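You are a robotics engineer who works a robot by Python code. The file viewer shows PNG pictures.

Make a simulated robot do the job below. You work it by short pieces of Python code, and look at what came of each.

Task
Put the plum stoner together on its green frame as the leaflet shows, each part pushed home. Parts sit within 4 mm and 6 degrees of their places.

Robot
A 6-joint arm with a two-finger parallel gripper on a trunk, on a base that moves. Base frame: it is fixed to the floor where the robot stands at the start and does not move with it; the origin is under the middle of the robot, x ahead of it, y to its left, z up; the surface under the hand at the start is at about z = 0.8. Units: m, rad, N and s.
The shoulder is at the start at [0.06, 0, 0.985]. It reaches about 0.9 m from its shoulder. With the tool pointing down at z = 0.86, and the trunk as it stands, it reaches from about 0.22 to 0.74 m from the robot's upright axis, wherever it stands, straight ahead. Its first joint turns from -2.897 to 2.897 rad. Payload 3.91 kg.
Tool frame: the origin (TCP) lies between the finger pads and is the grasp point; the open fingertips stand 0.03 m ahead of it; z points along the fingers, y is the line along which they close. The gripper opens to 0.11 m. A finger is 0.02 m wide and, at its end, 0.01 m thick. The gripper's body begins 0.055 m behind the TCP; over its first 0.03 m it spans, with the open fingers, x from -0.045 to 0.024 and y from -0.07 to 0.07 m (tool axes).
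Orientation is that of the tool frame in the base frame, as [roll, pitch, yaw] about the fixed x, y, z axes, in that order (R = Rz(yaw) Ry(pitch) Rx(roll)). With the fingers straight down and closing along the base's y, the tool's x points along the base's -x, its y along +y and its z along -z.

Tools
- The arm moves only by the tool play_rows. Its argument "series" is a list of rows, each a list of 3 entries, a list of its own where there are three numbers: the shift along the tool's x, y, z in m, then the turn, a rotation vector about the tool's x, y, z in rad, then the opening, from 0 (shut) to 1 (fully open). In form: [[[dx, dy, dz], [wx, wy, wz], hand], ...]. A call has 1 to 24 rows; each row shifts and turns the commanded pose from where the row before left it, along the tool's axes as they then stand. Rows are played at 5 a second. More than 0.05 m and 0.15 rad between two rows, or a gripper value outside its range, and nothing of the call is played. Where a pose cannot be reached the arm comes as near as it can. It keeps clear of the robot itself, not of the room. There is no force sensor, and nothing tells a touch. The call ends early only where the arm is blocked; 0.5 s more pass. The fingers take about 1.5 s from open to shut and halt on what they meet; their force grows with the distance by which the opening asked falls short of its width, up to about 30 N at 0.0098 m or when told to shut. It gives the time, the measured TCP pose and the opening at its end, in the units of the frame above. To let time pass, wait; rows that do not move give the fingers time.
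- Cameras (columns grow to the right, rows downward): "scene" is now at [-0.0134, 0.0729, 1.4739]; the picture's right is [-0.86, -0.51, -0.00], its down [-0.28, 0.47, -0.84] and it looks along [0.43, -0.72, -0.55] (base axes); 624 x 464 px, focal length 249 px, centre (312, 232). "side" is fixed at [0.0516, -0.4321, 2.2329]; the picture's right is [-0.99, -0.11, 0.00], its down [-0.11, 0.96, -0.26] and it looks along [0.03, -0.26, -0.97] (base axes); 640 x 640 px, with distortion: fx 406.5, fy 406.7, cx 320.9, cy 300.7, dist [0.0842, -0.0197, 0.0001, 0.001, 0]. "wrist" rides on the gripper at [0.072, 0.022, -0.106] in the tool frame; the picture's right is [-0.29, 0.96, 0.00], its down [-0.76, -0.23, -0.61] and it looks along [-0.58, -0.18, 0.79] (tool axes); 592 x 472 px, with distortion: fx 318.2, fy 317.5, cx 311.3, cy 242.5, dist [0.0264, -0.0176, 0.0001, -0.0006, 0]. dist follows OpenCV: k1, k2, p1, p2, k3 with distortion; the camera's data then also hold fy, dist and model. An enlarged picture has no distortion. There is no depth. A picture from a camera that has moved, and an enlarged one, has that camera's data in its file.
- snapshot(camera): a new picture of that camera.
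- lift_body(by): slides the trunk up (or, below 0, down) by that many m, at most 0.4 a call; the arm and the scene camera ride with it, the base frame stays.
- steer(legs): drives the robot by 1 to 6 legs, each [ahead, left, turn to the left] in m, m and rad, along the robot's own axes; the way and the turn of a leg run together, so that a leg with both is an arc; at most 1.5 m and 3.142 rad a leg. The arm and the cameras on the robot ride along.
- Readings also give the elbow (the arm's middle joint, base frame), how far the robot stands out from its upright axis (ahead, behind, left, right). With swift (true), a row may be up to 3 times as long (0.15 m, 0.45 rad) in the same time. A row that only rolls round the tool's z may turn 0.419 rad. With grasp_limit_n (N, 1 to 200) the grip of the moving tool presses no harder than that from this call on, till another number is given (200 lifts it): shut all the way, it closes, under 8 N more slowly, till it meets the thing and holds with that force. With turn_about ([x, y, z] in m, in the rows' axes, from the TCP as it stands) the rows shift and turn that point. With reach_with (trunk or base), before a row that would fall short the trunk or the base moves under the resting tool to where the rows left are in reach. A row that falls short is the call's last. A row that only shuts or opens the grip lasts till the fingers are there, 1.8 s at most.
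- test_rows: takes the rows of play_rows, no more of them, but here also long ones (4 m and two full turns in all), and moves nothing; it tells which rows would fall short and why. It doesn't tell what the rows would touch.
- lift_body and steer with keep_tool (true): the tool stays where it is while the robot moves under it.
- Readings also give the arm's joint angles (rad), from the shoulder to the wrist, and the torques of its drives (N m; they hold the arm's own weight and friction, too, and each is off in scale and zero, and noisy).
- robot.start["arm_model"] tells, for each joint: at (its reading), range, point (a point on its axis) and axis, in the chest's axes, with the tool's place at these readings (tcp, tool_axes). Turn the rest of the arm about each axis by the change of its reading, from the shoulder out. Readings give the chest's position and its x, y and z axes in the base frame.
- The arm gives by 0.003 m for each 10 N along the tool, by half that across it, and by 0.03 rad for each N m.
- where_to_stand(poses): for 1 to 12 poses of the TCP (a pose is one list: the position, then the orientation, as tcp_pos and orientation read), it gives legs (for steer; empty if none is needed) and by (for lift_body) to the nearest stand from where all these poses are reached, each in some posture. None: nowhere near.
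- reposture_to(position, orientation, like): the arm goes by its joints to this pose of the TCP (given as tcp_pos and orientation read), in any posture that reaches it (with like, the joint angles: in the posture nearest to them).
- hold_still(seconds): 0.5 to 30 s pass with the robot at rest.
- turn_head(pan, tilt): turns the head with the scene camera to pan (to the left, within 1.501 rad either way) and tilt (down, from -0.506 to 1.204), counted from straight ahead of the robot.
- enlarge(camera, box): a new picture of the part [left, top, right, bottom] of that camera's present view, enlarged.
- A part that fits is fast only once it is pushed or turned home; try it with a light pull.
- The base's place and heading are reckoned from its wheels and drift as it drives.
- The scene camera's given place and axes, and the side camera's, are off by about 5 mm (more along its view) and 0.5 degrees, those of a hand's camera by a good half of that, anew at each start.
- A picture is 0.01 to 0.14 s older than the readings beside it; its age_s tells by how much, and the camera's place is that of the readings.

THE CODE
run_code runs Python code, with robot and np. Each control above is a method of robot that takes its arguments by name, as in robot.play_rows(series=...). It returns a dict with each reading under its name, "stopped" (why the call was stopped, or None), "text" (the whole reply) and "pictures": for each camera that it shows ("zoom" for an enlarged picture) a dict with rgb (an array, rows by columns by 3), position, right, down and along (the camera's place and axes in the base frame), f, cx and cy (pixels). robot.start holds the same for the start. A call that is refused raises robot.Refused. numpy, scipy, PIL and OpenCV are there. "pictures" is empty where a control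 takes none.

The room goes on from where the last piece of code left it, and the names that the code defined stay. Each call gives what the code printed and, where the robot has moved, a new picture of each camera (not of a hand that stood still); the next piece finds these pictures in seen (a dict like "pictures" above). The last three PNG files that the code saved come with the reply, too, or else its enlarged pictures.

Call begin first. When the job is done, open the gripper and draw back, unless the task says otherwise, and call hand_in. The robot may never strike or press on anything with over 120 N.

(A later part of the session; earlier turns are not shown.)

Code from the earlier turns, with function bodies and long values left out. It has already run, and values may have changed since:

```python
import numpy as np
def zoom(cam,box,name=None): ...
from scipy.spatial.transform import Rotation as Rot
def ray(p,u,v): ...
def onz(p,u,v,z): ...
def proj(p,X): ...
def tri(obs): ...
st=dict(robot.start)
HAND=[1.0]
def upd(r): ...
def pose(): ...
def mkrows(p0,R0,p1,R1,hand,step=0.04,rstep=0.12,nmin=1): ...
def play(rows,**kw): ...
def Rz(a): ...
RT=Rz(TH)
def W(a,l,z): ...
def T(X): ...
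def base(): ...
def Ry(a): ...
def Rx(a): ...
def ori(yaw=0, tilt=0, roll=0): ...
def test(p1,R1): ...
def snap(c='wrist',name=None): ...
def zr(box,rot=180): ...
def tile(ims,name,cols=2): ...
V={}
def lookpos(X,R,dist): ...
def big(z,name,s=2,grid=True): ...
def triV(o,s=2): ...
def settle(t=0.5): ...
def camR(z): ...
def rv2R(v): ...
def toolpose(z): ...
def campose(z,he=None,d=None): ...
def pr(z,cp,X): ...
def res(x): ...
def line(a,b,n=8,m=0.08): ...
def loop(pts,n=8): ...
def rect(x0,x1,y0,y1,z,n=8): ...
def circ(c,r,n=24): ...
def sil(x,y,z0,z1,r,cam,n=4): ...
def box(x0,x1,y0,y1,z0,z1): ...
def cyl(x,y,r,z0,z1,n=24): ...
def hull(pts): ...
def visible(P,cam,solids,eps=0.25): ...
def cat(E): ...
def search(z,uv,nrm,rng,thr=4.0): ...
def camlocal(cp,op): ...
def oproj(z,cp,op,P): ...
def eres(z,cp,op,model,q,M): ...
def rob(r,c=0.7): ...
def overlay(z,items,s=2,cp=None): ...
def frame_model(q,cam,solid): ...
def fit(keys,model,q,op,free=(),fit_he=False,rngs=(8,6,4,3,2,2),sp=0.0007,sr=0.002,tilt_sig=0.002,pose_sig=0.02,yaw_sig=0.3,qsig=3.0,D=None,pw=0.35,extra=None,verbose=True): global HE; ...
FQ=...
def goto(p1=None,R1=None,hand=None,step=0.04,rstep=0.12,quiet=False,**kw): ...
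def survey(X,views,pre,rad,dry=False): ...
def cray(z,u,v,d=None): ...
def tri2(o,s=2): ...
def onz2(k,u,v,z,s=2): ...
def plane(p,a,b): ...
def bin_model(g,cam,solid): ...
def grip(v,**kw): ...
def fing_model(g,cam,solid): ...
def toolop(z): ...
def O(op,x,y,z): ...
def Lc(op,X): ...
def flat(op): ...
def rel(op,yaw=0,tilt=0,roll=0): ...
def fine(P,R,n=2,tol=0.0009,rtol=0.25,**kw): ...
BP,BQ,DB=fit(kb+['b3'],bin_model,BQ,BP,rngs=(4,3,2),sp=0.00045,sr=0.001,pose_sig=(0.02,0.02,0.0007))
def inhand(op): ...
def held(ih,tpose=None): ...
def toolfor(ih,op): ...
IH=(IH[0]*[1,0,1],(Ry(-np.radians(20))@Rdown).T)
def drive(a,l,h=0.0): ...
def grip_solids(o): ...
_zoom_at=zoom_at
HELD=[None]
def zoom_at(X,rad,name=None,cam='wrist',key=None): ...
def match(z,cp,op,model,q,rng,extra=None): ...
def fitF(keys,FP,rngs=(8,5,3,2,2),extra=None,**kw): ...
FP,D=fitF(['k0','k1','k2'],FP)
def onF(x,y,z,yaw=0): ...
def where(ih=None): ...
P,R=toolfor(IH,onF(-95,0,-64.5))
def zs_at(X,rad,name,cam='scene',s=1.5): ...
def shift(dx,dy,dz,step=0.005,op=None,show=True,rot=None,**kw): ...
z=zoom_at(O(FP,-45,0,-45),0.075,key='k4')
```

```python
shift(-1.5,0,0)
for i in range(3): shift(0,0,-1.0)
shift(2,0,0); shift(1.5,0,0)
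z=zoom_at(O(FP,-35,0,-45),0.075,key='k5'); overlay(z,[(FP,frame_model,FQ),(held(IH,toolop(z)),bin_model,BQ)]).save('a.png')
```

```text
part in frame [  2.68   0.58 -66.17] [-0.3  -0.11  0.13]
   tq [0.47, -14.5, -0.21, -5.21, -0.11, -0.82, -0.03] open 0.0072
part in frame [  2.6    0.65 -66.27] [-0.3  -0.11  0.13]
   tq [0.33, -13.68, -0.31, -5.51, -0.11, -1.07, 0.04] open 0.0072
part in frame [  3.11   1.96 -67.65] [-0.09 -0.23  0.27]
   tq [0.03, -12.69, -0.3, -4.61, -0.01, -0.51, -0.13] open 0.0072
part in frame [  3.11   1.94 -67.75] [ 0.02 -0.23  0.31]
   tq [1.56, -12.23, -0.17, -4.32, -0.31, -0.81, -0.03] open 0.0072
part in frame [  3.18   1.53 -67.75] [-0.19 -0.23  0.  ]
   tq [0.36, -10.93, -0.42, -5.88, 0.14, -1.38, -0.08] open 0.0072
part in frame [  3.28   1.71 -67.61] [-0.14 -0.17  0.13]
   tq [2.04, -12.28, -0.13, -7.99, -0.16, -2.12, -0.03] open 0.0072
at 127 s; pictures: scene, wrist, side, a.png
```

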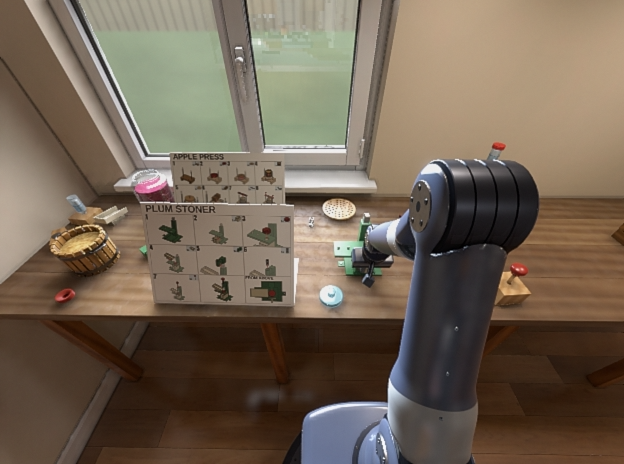

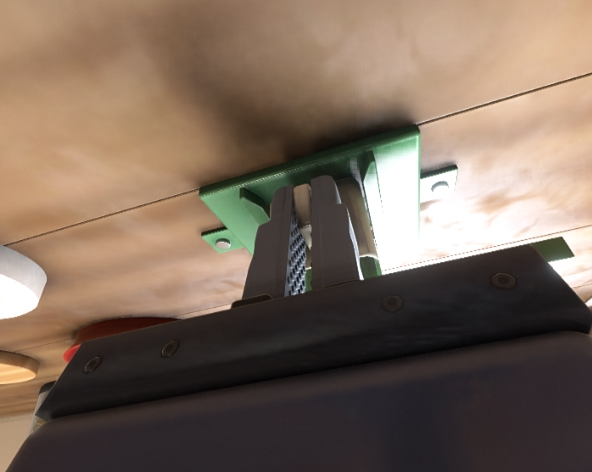

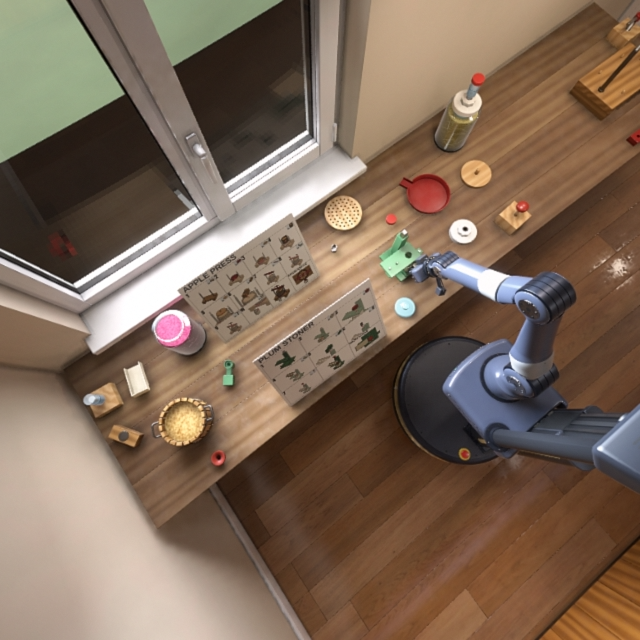

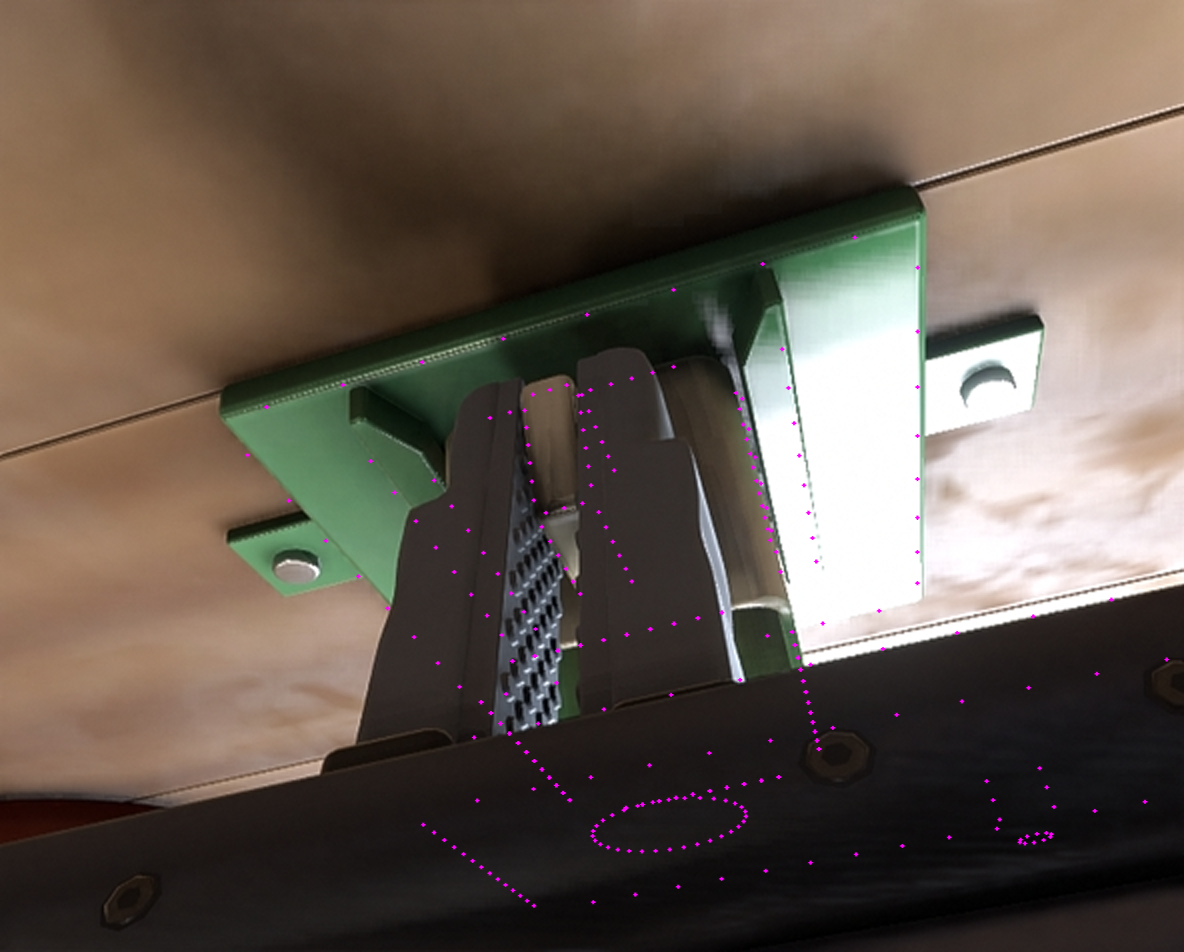

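```python
shift(-2.5,0,0.3)
grip(0.25); HELD[0]=None
p,R=pose(); goto(p-R[:,2]*0.04+W(-0.015,0,0),R,step=0.015); grip(1.0)
F2=O(FP,-20,10,-30)
for i,(yw,tl,d) in enumerate([(0,35,0.27),(50,25,0.30)]):
    R=ori(yw,tl); P=lookpos(F2,R,d); print(T(P)); goto(P,R); settle(); zoom_at(F2,0.09,key='m%d'%i)
BQ['t']=1.8; BQ['Wd']=25.8; BQ['h']=49.5
FP2,D=fitF(['m0','m1'],FP,rngs=(4,3,2,2))
Fs=frame_model(FQ,np.array([0,0,1000.]),True)[1]
o,_,D2=fit(['m0','m1'],bin_model,BQ,onF(2,0.5,-68.2),rngs=(6,4,3,2),sp=0.00045,sr=0.001,tilt_sig=0.02,extra=[(FP2,Fs)])
print(Lc(FP2,o[0]))
tile([overlay(V[k],[(FP2,frame_model,FQ),(o,bin_model,BQ)],s=1.3,cp=campose(V[k],None,D[k])) for k in('m0','m1')],'a.png')
```

```text
part in frame [  3.21   1.64 -67.71] [-0.14 -0.17  0.13]
   tq [0.27, -13.35, -0.32, -4.85, -0.04, -1.27, -0.07] open 0.0072
opening 0.027
at [ 0.4969 -0.8321  0.8885] err [ 1.4  1.6 -1.6] rot [ 0.   -0.11 -0.  ] open 0.027
opening 0.11
[ 0.4654 -0.8264  0.9638]
at [ 0.4628 -0.8266  0.9658] err [-2.7 -0.2  2. ] rot [-0.12 -0.12 -0.29] open 0.11
[ 0.5014 -0.8948  1.0004]
at [ 0.5034 -0.896   0.9994] err [ 2.  -1.2 -1. ] rot [0.06 0.19 0.2 ] open 0.11
n 325 med|r| 0.27 inl 0.85 pos [ 0.579  -0.8329  0.8764] +- [0.3988 0.3743 0.3104] rpy [0.0161 0.0055 0.1537] +- [0.0527 0.0526 0.1352]
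n 137 med|r| 0.36 inl 0.71 pos [ 0.5801 -0.8317  0.8095] +- [0.5529 0.4752 0.7559] rpy [0.4205 0.4248 0.9545] +- [0.3538 0.3472 0.2727]
[  1.1095   1.2357 -66.8731]
at 136 s; pictures: scene, wrist, side, a.png
```

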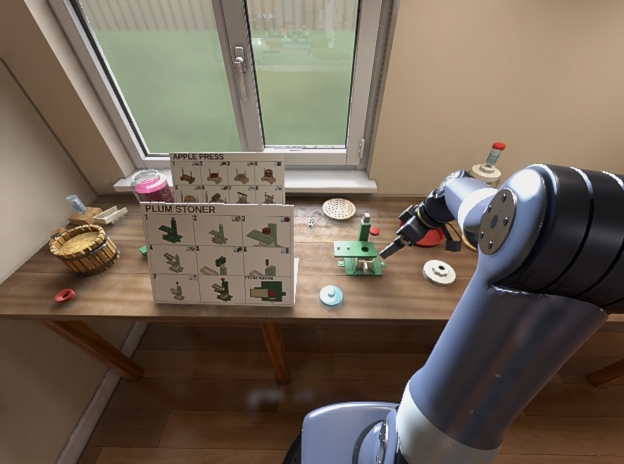

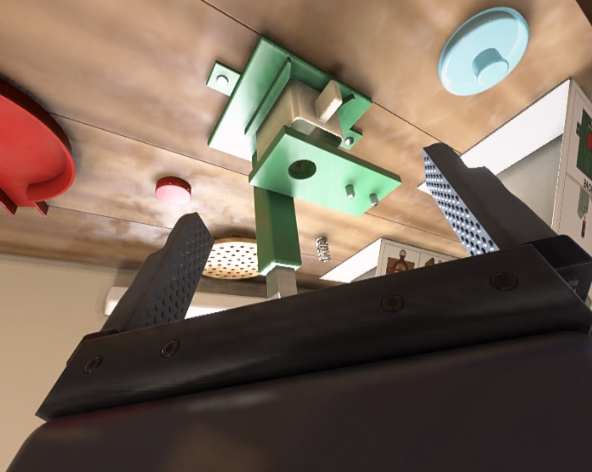

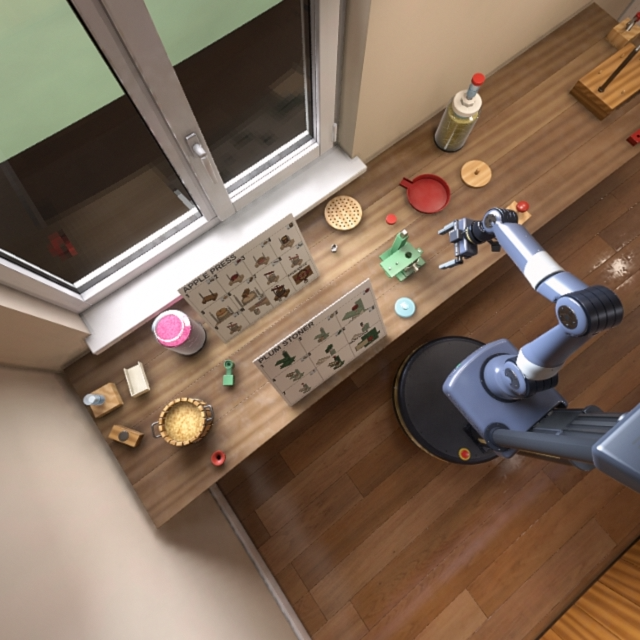

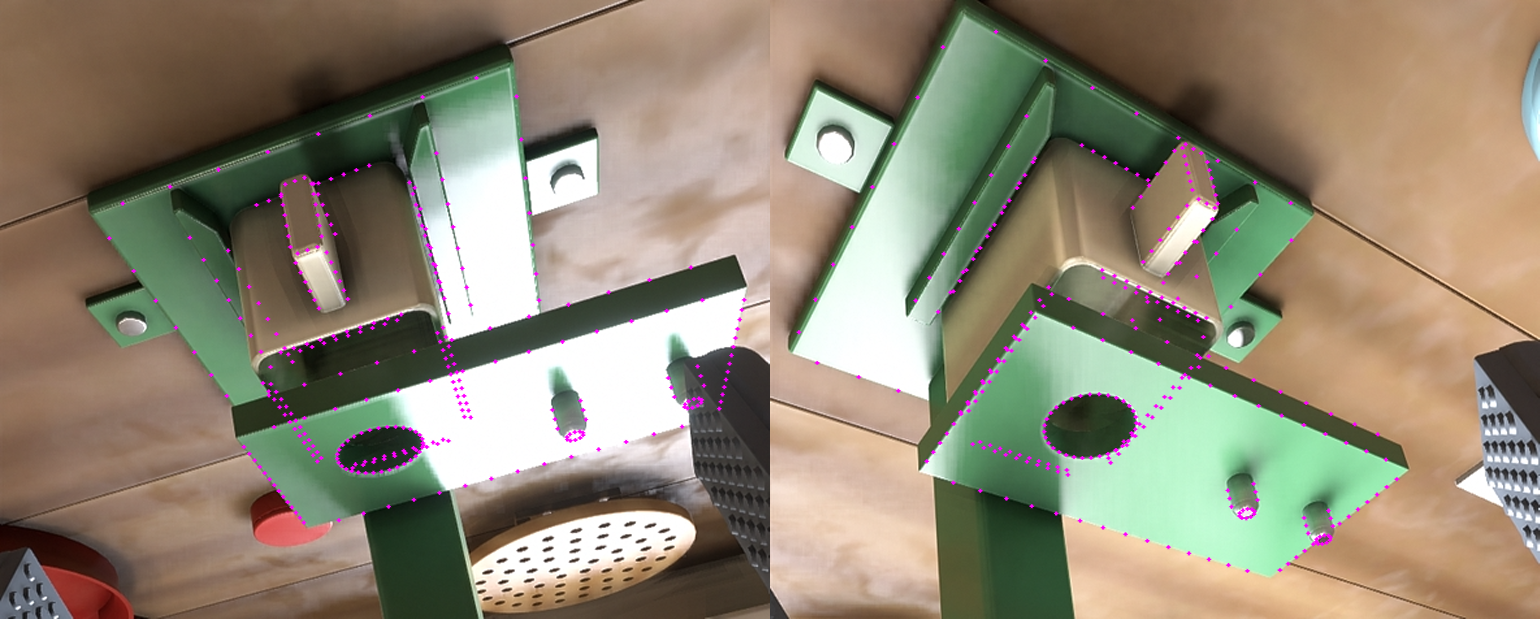

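```python
BIN=(np.array([1.0,1.0,-68.2]))
goto(W(0.42,-0.83,1.17),ori(0,0))
drive(0.0,-0.08)
C0=W(0.44,0.087,0.81)
vc=[(0,25,0,0.27),(80,25,0,0.27),(-40,0,0,0.27),(10,50,0,0.27)]
survey(C0,vc,'c',0.04,dry=True)
ks=survey(C0,vc[:3],'c',0.04)
for i,k in enumerate(ks): big(V[k],'v%d.png'%i,1.5)
```

```text
at [ 0.4196 -0.8291  1.1689] err [-0.4  0.9 -1.1] rot [-0.21 -0.23 -0.03] open 0.11
base [-0.0019 -0.0713  0.019 ] tcp [ 0.4166 -0.0708  1.1697]
0 [0.3675 0.0834 0.9423] [0.2575 0.1054 1.0079]
1 [0.431  0.015  0.9423] [ 0.3902 -0.0896  1.0079]
2 [0.4301 0.0905 0.9605] [0.3891 0.1537 1.0665]
3 [0.3209 0.0623 0.8992] [0.1915 0.0618 0.9122]
at [0.3638 0.0851 0.9415] err [-3.7  1.7 -0.8] rot [0.08 0.08 0.  ] open 0.11
at [0.4328 0.0132 0.9432] err [ 1.8 -1.8  0.9] rot [0.   0.14 0.14] open 0.11
at [0.4308 0.0894 0.9595] err [ 0.6 -1.2 -1. ] rot [-0.06 -0.02 -0.14] open 0.11
at 153 s; pictures: scene, wrist, side, v0.png, v1.png, v2.png
```

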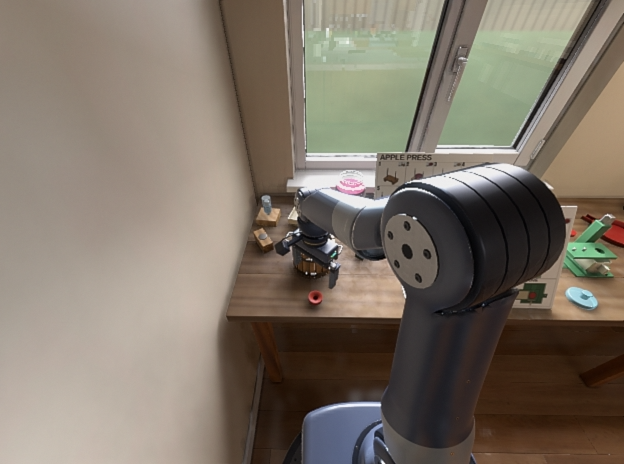

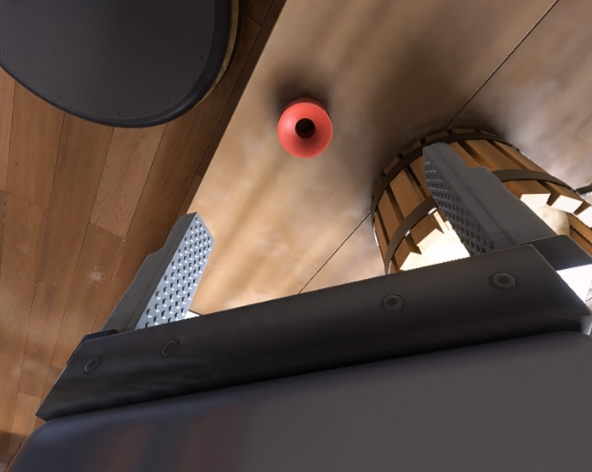

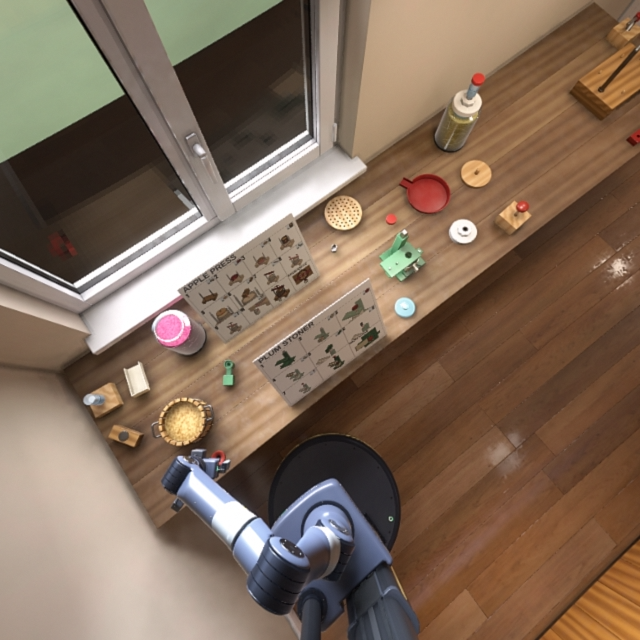

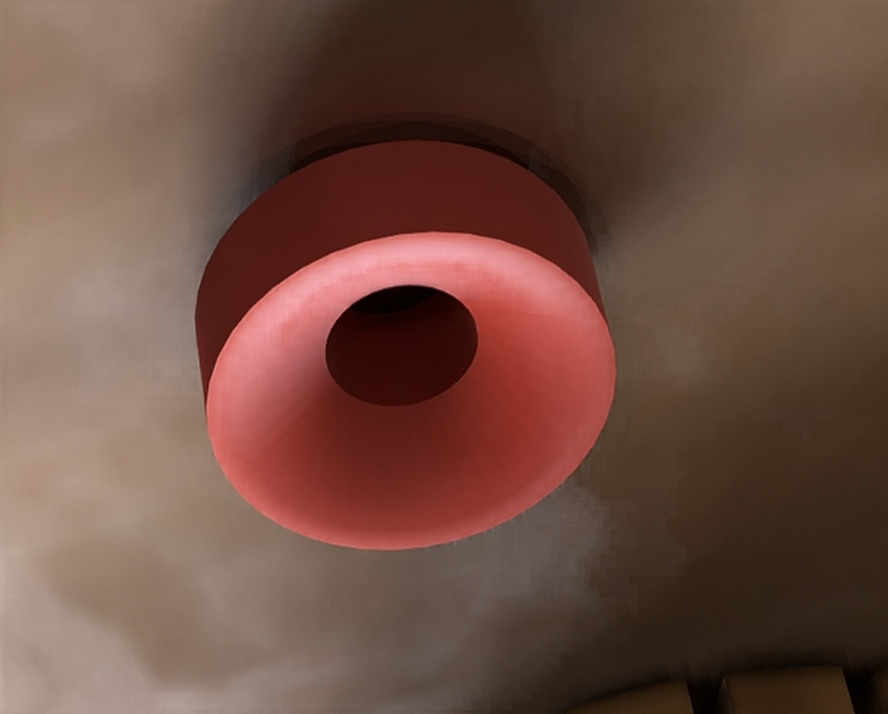

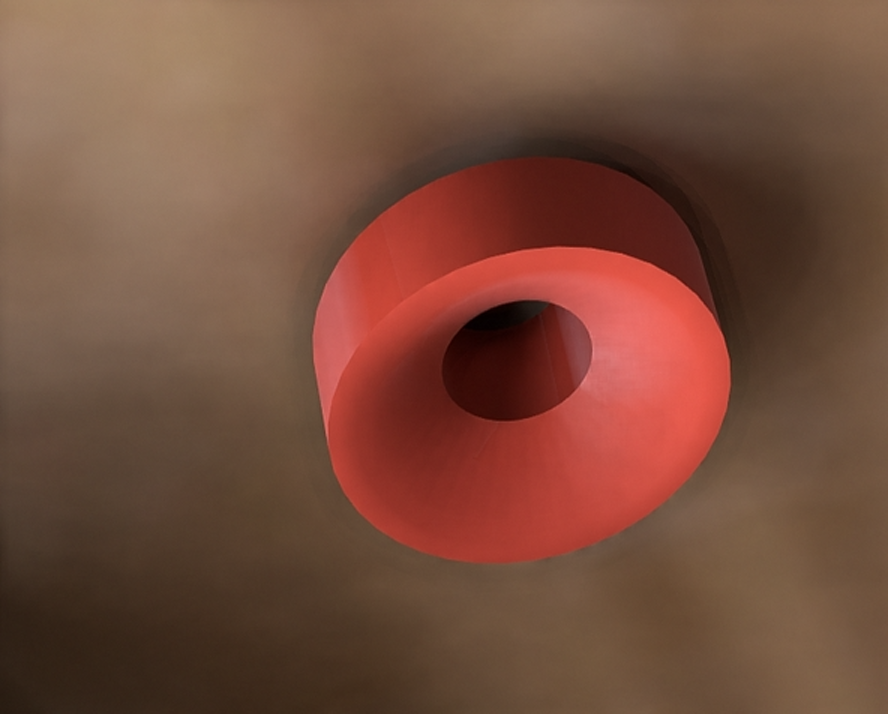

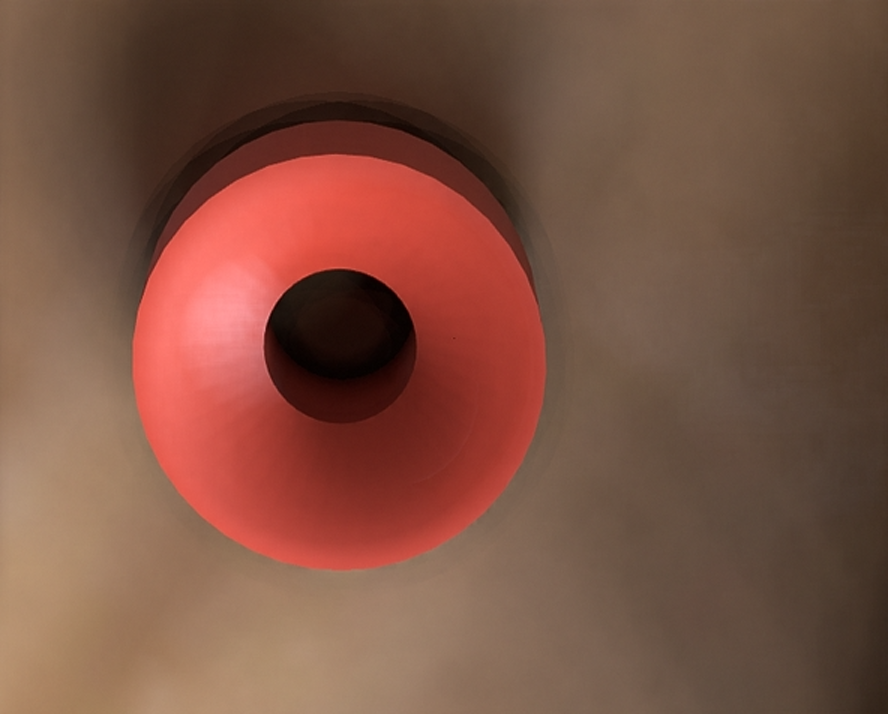

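```python
X,e=tri2({'c0':(411,390),'c1':(530,404),'c2':(339,361)},1.5); print(T(X),e)
CQ=dict(r=20.0,h=22.0,h0=9.0,ri=7.5,hi=15.0)
def cup_model(g,cam,solid):
    E=[circ((0,0,g['h']),g['r'],48),circ((0,0,g['h0']),g['r'],48),circ((0,0,g['hi']),g['ri'],24)]+sil(0,0,g['h0'],g['h'],g['r'],cam,4)
    return E,([cyl(0,0,g['r'],g['h0'],g['hi']-0.1,48)] if solid else [])
CP=(np.r_[X[:2],0.80],RT.copy()); CQ['h']=(X[2]-0.8)*1000; CQ['h0']=CQ['h']-13; CQ['hi']=CQ['h']-7
kc=['c0','c1','c2']
CP,CQ,DC=fit(kc,cup_model,CQ,CP,free=list(CQ),rngs=(14,10,6,4,3,2),sp=0.00045,sr=0.001,pose_sig=(0.02,0.02,0.0001),yaw_sig=1e-4)
tile([overlay(V[k],[(CP,cup_model,CQ)],s=1,cp=campose(V[k],None,DC[k])) for k in kc],'a.png',3)
```

```text
[0.4295 0.086  0.8213] [0.3137 0.2404 0.2337]
n 312 med|r| 0.11 inl 0.97 pos [0.4298 0.0856 0.8   ] +- [0.3261 0.3006 0.0998] rpy [ 0.0113 -0.0131 -0.    ] +- [0.0989 0.0999 0.0057]
{'r': (np.float64(20.94), np.float64(0.05)), 'h': (np.float64(22.89), np.float64(0.5)), 'h0': (np.float64(9.93), np.float64(0.53)), 'ri': (np.float64(7.95), np.float64(0.04)), 'hi': (np.float64(14.92), np.float64(0.52))}
at 153 s; pictures: a.png
```

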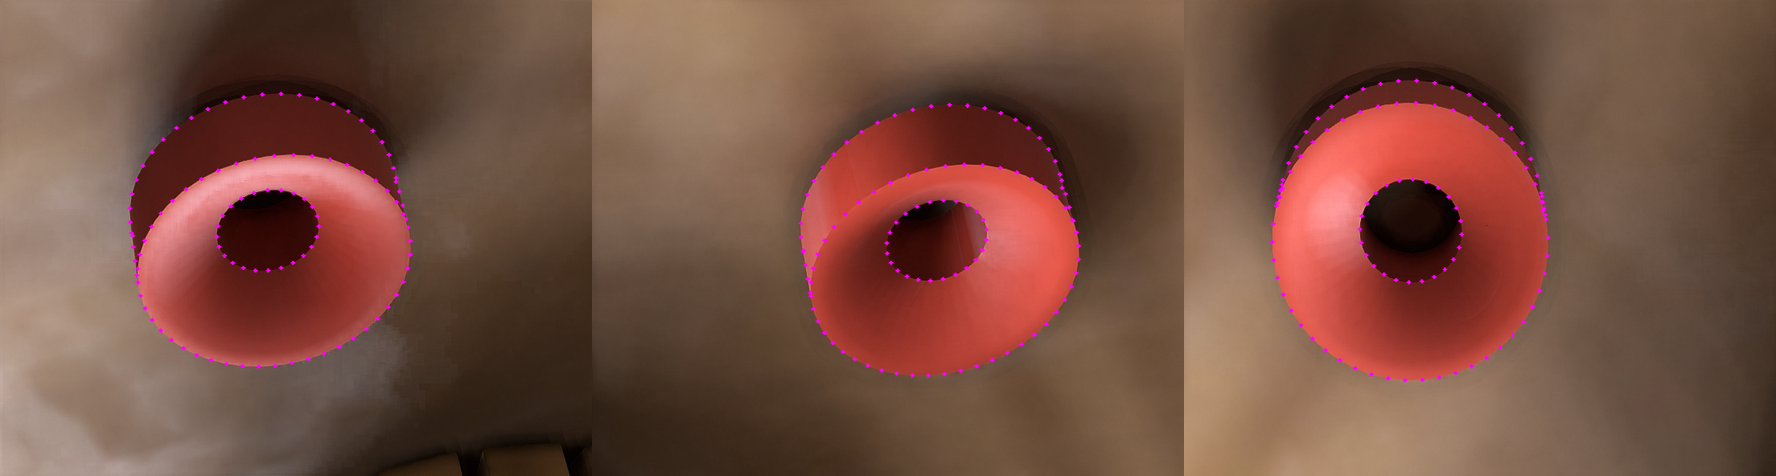

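```python
CP=flat(CP)
Rg=rel(CP,0,12); tip=O(CP,0.9,0,13.6); Pg=tip-Rg[:,2]*0.03
goto(Pg+[0,0,0.05],Rg,hand=0.55); fine(Pg+[0,0,0.02],Rg)
goto(Pg,Rg,step=0.01); fine(Pg,Rg,n=3,tol=0.0008)
z=zoom_at(O(CP,0,0,15),0.045,key='c3'); overlay(z,[(CP,cup_model,CQ)],s=1.5).save('a.png')
o,_,D=fit(['c3'],cup_model,CQ,CP,rngs=(6,4,2),sp=1e-6,sr=1e-6,pose_sig=(0.003,0.003,0.003),yaw_sig=1e-4)
tp,tR=toolop(z); print('cup axis at tip height in tool',tR.T@(O(o,0,0,13.6)-tp)*1000)
```

```text
at [0.4251 0.085  0.8932] err [ 0.6 -0.7  0.3] rot [ 0.09  0.03 -0.07] open 0.061
fine [0.4249 0.0853 0.8638] err [ 0.4 -0.3  0.9] [0.15 0.03 0.4 ]
at [0.4245 0.0857 0.8444] err [0.  0.  1.5] rot [-0.03  0.03 -0.1 ] open 0.061
fine [0.4239 0.086  0.8436] err [-0.6  0.4  0.7] [ 0.03 -0.03 -0.08]
n 103 med|r| 0.11 inl 0.99 pos [0.4297 0.0859 0.8003] +- [0.1312 0.1994 0.2679] rpy [ 0.0007 -0.015  -0.    ] +- [0.1096 0.1104 0.0057]
cup axis at tip height in tool [ 0.1841 -0.1245 30.2888]
at 162 s; pictures: scene, wrist, side, a.png
```

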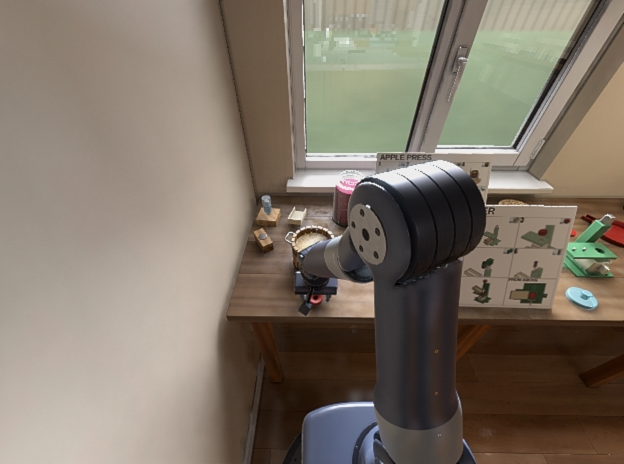

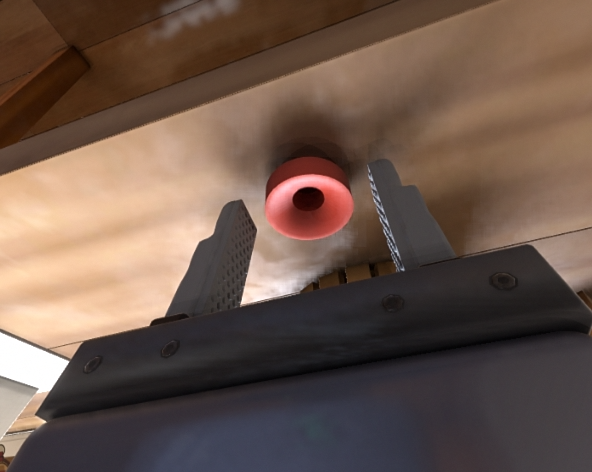

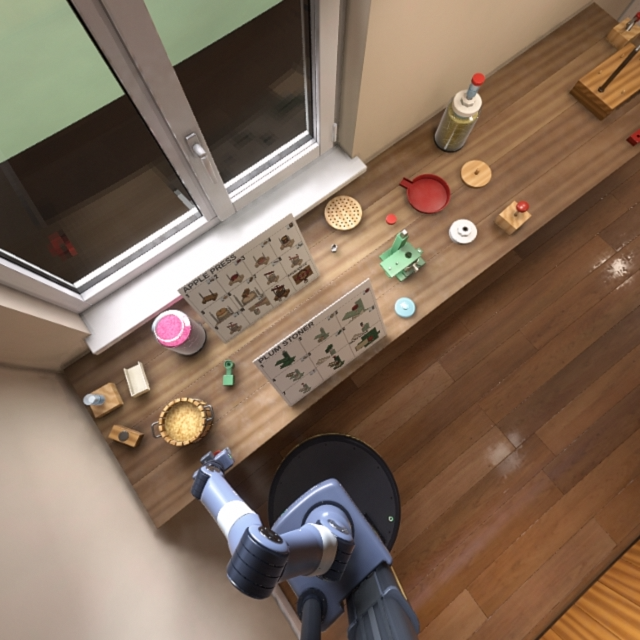

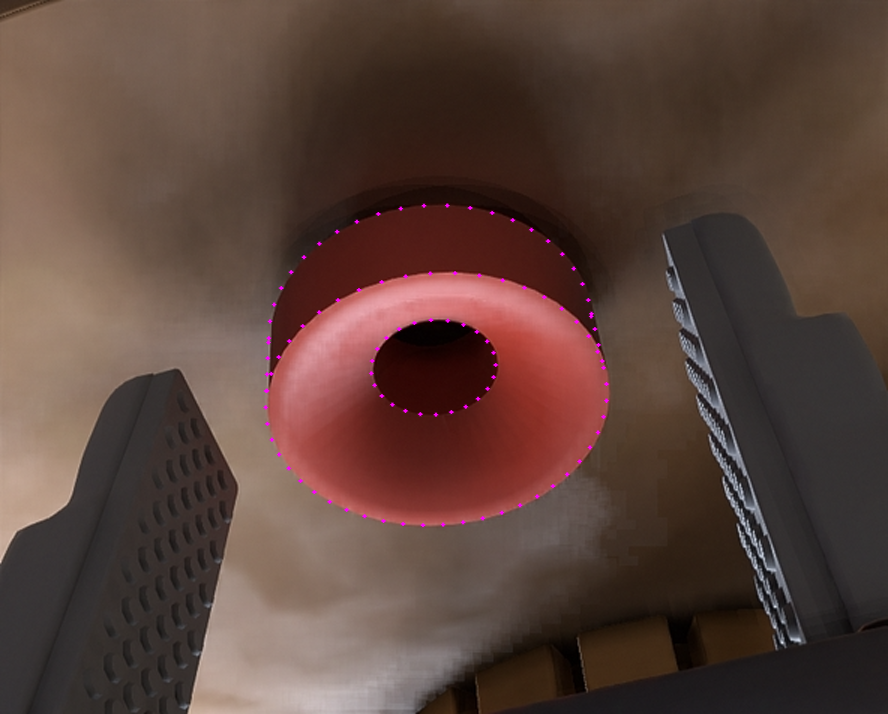

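```python
grip(0.0); settle()
IH=inhand(CP); HELD[0]=(IH,cup_model,CQ)
p,R=pose(); goto(p+[0,0,0.06],R,step=0.02); settle()
def refit_held(ih,model,q,center,rad,key,rngs=(6,4,3,2),sig=0.003,tilt_sig=0.05,yaw_sig=0.05,name='a.png'):
    z=zoom_at(O(held(ih),*center),rad,key=key); tp=toolop(z)
    o,_,D=fit([key],model,q,held(ih,tp),rngs=rngs,sp=1e-6,sr=1e-6,pose_sig=sig,tilt_sig=tilt_sig,yaw_sig=yaw_sig,verbose=True)
    ih2=(tp[1].T@(o[0]-tp[0]),tp[1].T@o[1])
    print('in hand',ih2[0]*1000,'was',ih[0]*1000,'turn (part axes)',np.degrees(Rot.from_matrix(ih[1].T@ih2[1]).as_rotvec()))
    overlay(z,[(o,model,q)],s=1.5).save(name); return ih2
IH=refit_held(IH,cup_model,CQ,(0,0,15),0.04,'c4',yaw_sig=1e-4); HELD[0]=(IH,cup_model,CQ)
```

```text
opening 0.0384
at [0.4245 0.0862 0.9026] err [ 0.2 -0.1 -1.1] rot [0. 0. 0.] open 0.0384
code17:11: RuntimeWarning: divide by zero encountered in scalar divide
  d=np.array([cam[0]-x,cam[1]-y]);D=np.linalg.norm(d);a=np.arctan2(d[1],d[0]);b=np.arccos(min(0.999,r/D))
n 79 med|r| 0.10 inl 0.99 pos [0.4311 0.0857 0.8592] +- [0.235  0.3751 0.386 ] rpy [-0.0866 -0.2178  0.0672] +- [0.3957 0.4133 0.0057]
in hand [ 2.7057 -0.0594 43.429 ] was [ 3.6607 -0.5601 43.8929] turn (part axes) [-0.0848 -0.2408 -0.    ]
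at 165 s; pictures: scene, wrist, side, a.png
```

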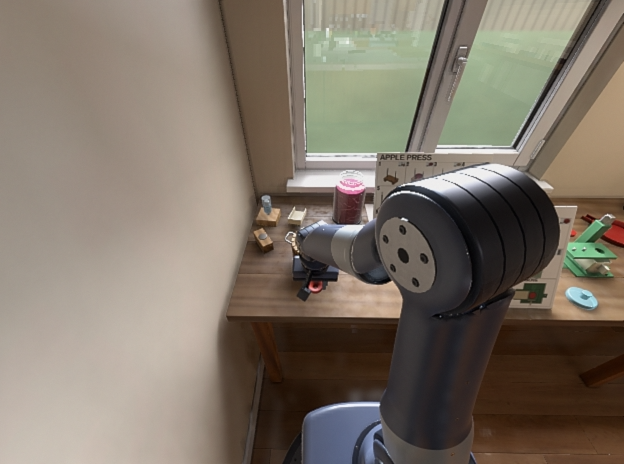

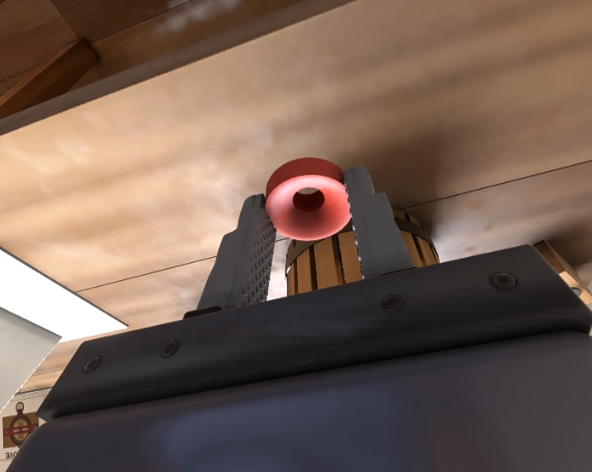

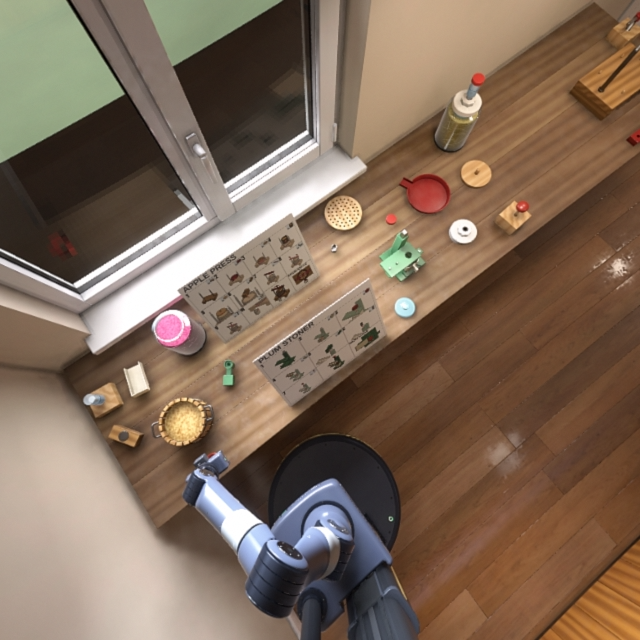

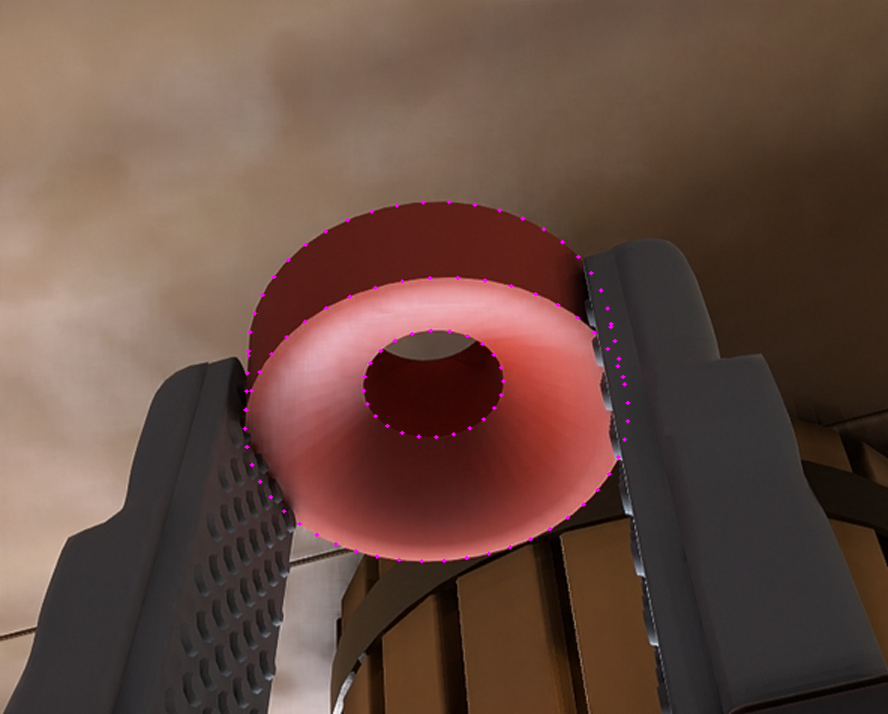

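```python
import warnings; warnings.filterwarnings('ignore')
cnt=[0]
def nk(p='t'): cnt[0]+=1; return p+str(cnt[0])
def solids_of(op,m,q): return (op,m(q,np.array([1,1,1000.]),True)[1])
PLACED=[((1.0,1.0,-68.2),0,bin_model,BQ)]
def placed(): return [solids_of(onF(*p,yaw=y),m,q) for p,y,m,q in PLACED]
def relocF(views,F1=None,off=(0.02,0,0.0),rad=0.13):
    global FP
    F1=O(FP,0,22,-6) if F1 is None else F1; ks=[]
    for yw,tl,d in views:
        R=ori(yw,tl); goto(lookpos(F1,R,d)+W(*off),R,quiet=True); settle(); k=nk('k'); zoom_at(F1,rad,key=k); ks.append(k)
    FP,D=fitF(ks,FP,rngs=(12,8,5,3,2,2),extra=placed())
    tile([overlay(V[k],[(FP,frame_model,FQ)],s=1,cp=campose(V[k],None,D[k])) for k in ks],'a.png',3)
def truewhere(center=(0,20,0),rad=0.075,name='b.png',rngs=(6,4,3,2),more=()):
    k=nk(); z=zoom_at(O(FP,*center),rad,key=k)
    _,_,D=fit([k],frame_model,FQ,FP,rngs=rngs,sp=0.001,sr=0.0015,tilt_sig=1e-6,pose_sig=1e-6,yaw_sig=1e-6,extra=placed(),verbose=False)
    d=D[k]; tp=toolop(z); tp=(tp[0]+d[:3],rv2R(d[3:])@tp[1]); h=held(IH,tp)
    x=Lc(FP,h[0]); e=Rot.from_matrix(FP[1].T@h[1]).as_euler('xyz',degrees=True)
    print('seen: part in frame',x.round(2),e.round(2),' corr',(T(d[:3])*1000).round(2))
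    if name: overlay(z,[(FP,frame_model,FQ),(h,HELD[0][1],HELD[0][2])]+list(more),s=1.6,cp=campose(z,None,d)).save(name)
    return x,e
goto(W(0.40,0.0,1.05),ori(0,12)); goto(W(0.40,-0.07,1.17),ori(0,12))
drive(0.0,-0.83)
relocF([(0,10,0.34),(-20,20,0.32),(25,20,0.32)])
P,R=toolfor(IH,onF(-30,0,70)); goto(P,R)
P,R=toolfor(IH,onF(0,0,8)); goto(P,R,step=0.02); fine(P,R); where(); truewhere();
```

```text
at [ 0.4004 -0.0007  1.0499] err [ 0.4 -0.7 -0.1] rot [-0.03  0.14  0.02] open 0.0383
at [ 0.3989 -0.0698  1.1702] err [-1.1  0.2  0.2] rot [-0.15  0.2  -0.01] open 0.0383
base [-0.0022 -0.8313  0.036 ] tcp [ 0.4029 -0.8225  1.1711]
n 560 med|r| 0.24 inl 0.85 pos [ 0.5792 -0.8309  0.8757] +- [0.3039 0.309  0.2935] rpy [0.0083 0.0042 0.4132] +- [0.0532 0.0518 0.11  ]
at [ 0.5423 -0.8297  0.9896] err [-0.7  1.3  0.8] rot [-0.25 -0.19  0.12] open 0.0383
at [ 0.5722 -0.831   0.9261] err [-0.8 -0.1 -0.7] rot [0.32 0.05 0.07] open 0.0383
fine [ 0.5726 -0.829   0.9283] err [-0.4  1.8  1.5] [-0.37  0.1  -0.01]
part in frame [-0.47  1.58  9.5 ] [-0.36  0.1  -0.01]
seen: part in frame [0.67 1.34 8.9 ] [-0.32  0.11  0.01]  corr [ 0.84 -0.33 -0.41]
at 183 s; pictures: scene, wrist, side, a.png, b.png
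```

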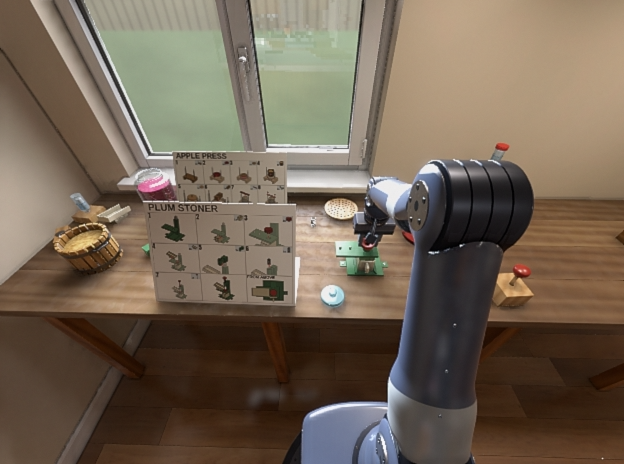

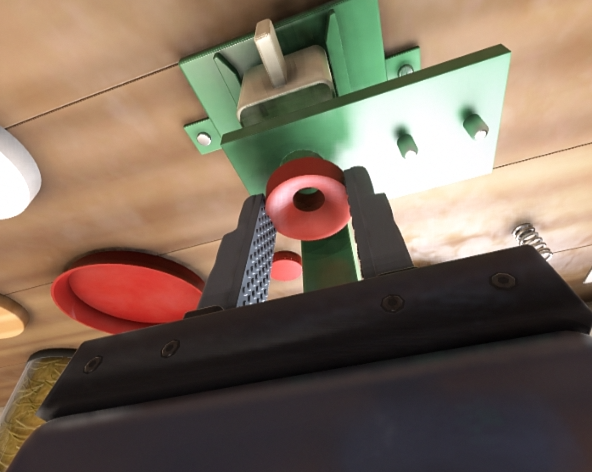

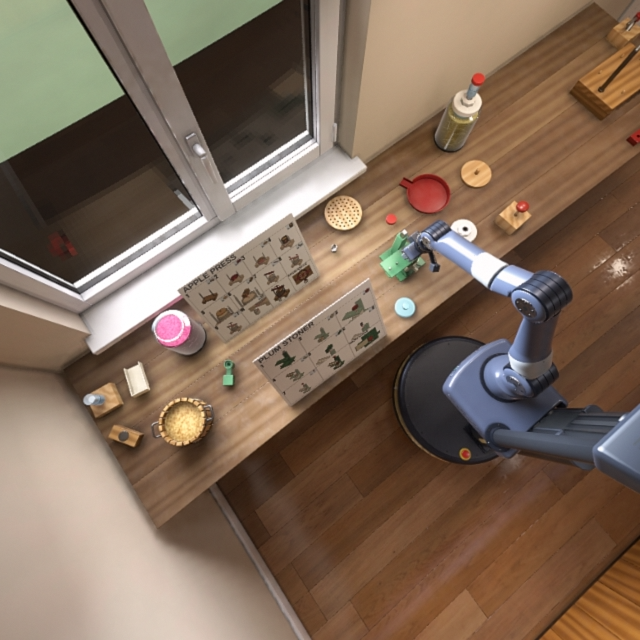

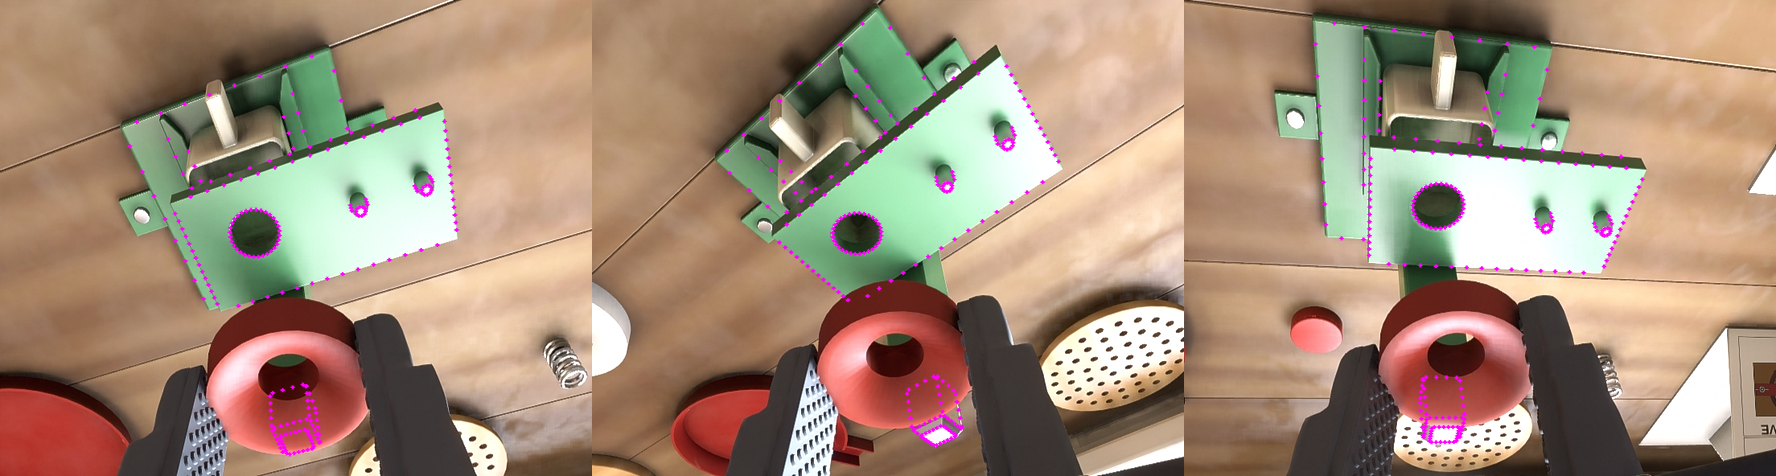

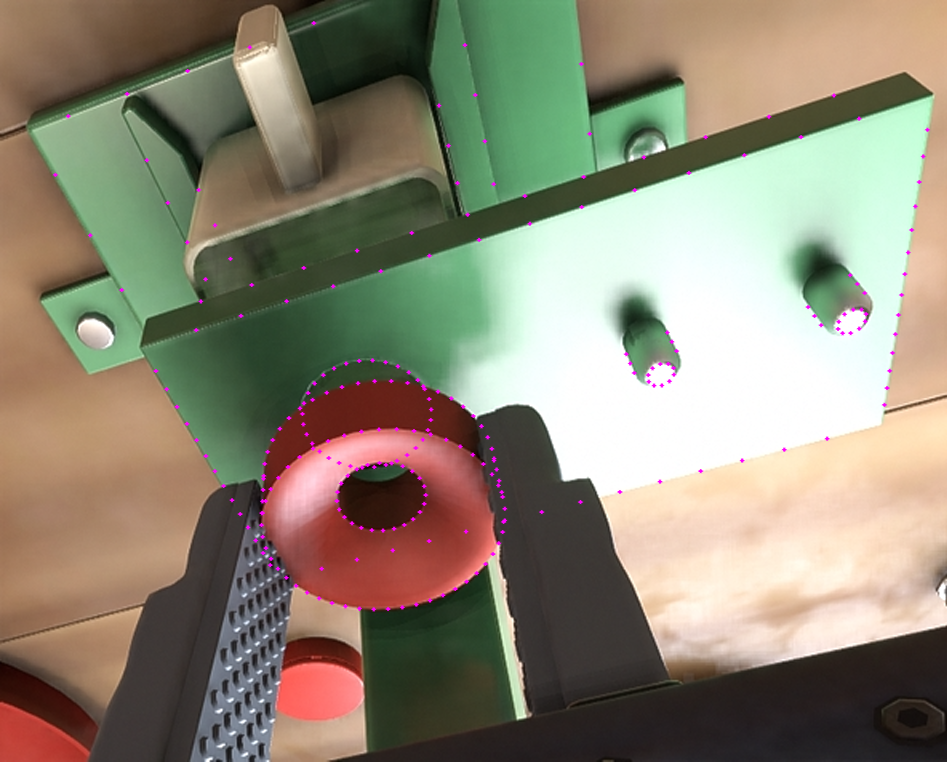

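```python
def servo(tx,ty,tz,n=3,tol=0.35,**kw):
    for i in range(n):
        x,e=truewhere(**kw)
        d=np.array([tx,ty,tz])-x
        if np.abs(d[:2]).max()<tol and abs(d[2])<1.0: break
        shift(*d,show=False); settle()
    else: x,e=truewhere(**kw)
    return x,e
x,e=servo(0,0,3)
print(st['joint torques'])
for i in range(4):
    shift(0,0,-2.5); x,e=truewhere()
```

```text
seen: part in frame [0.69 1.37 8.86] [-0.32  0.11  0.01]  corr [ 0.86 -0.3  -0.45]
seen: part in frame [ 1.   -1.24  3.  ] [-0.34  0.13  0.05]  corr [ 0.48  0.04 -0.28]
seen: part in frame [-0.27  0.13  3.23] [-0.31  0.08  0.01]  corr [ 0.52 -0.43  0.11]
[1.28, -15.41, -0.56, -5.26, -0.11, -0.23, 0.02]
part in frame [-1.33  0.37 -0.11] [-0.36  0.22 -0.01]
   tq [0.69, -15.21, -0.18, -5.31, -0.07, -0.27, -0.07] open 0.0383
seen: part in frame [-0.65  0.45  0.4 ] [-0.31  0.17  0.04]  corr [0.77 0.3  0.57]
part in frame [-2.82  1.14 -2.71] [-0.36  0.22 -0.01]
   tq [1.11, -15.84, 0.13, -5.3, -0.05, -0.26, -0.01] open 0.0383
seen: part in frame [-1.09  0.85 -2.37] [-0.34  0.16  0.04]  corr [ 0.86 -0.68  0.16]
part in frame [-1.82  1.36 -4.8 ] [-0.36  0.1  -0.01]
   tq [0.61, -16.03, -0.49, -5.29, -0.01, -0.28, -0.02] open 0.0383
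seen: part in frame [-1.17  1.24 -5.32] [-0.32  0.08 -0.01]  corr [ 0.42 -0.03  0.16]
part in frame [-1.96  1.08 -6.7 ] [-0.36  0.1  -0.01]
   tq [0.19, -16.11, 0.0, -4.98, -0.07, -0.25, 0.1] open 0.0383
seen: part in frame [-0.44  1.28 -6.91] [-0.34  0.09 -0.  ]  corr [ 1.68 -0.23  0.29]
at 188 s; pictures: scene, wrist, side, b.png
```

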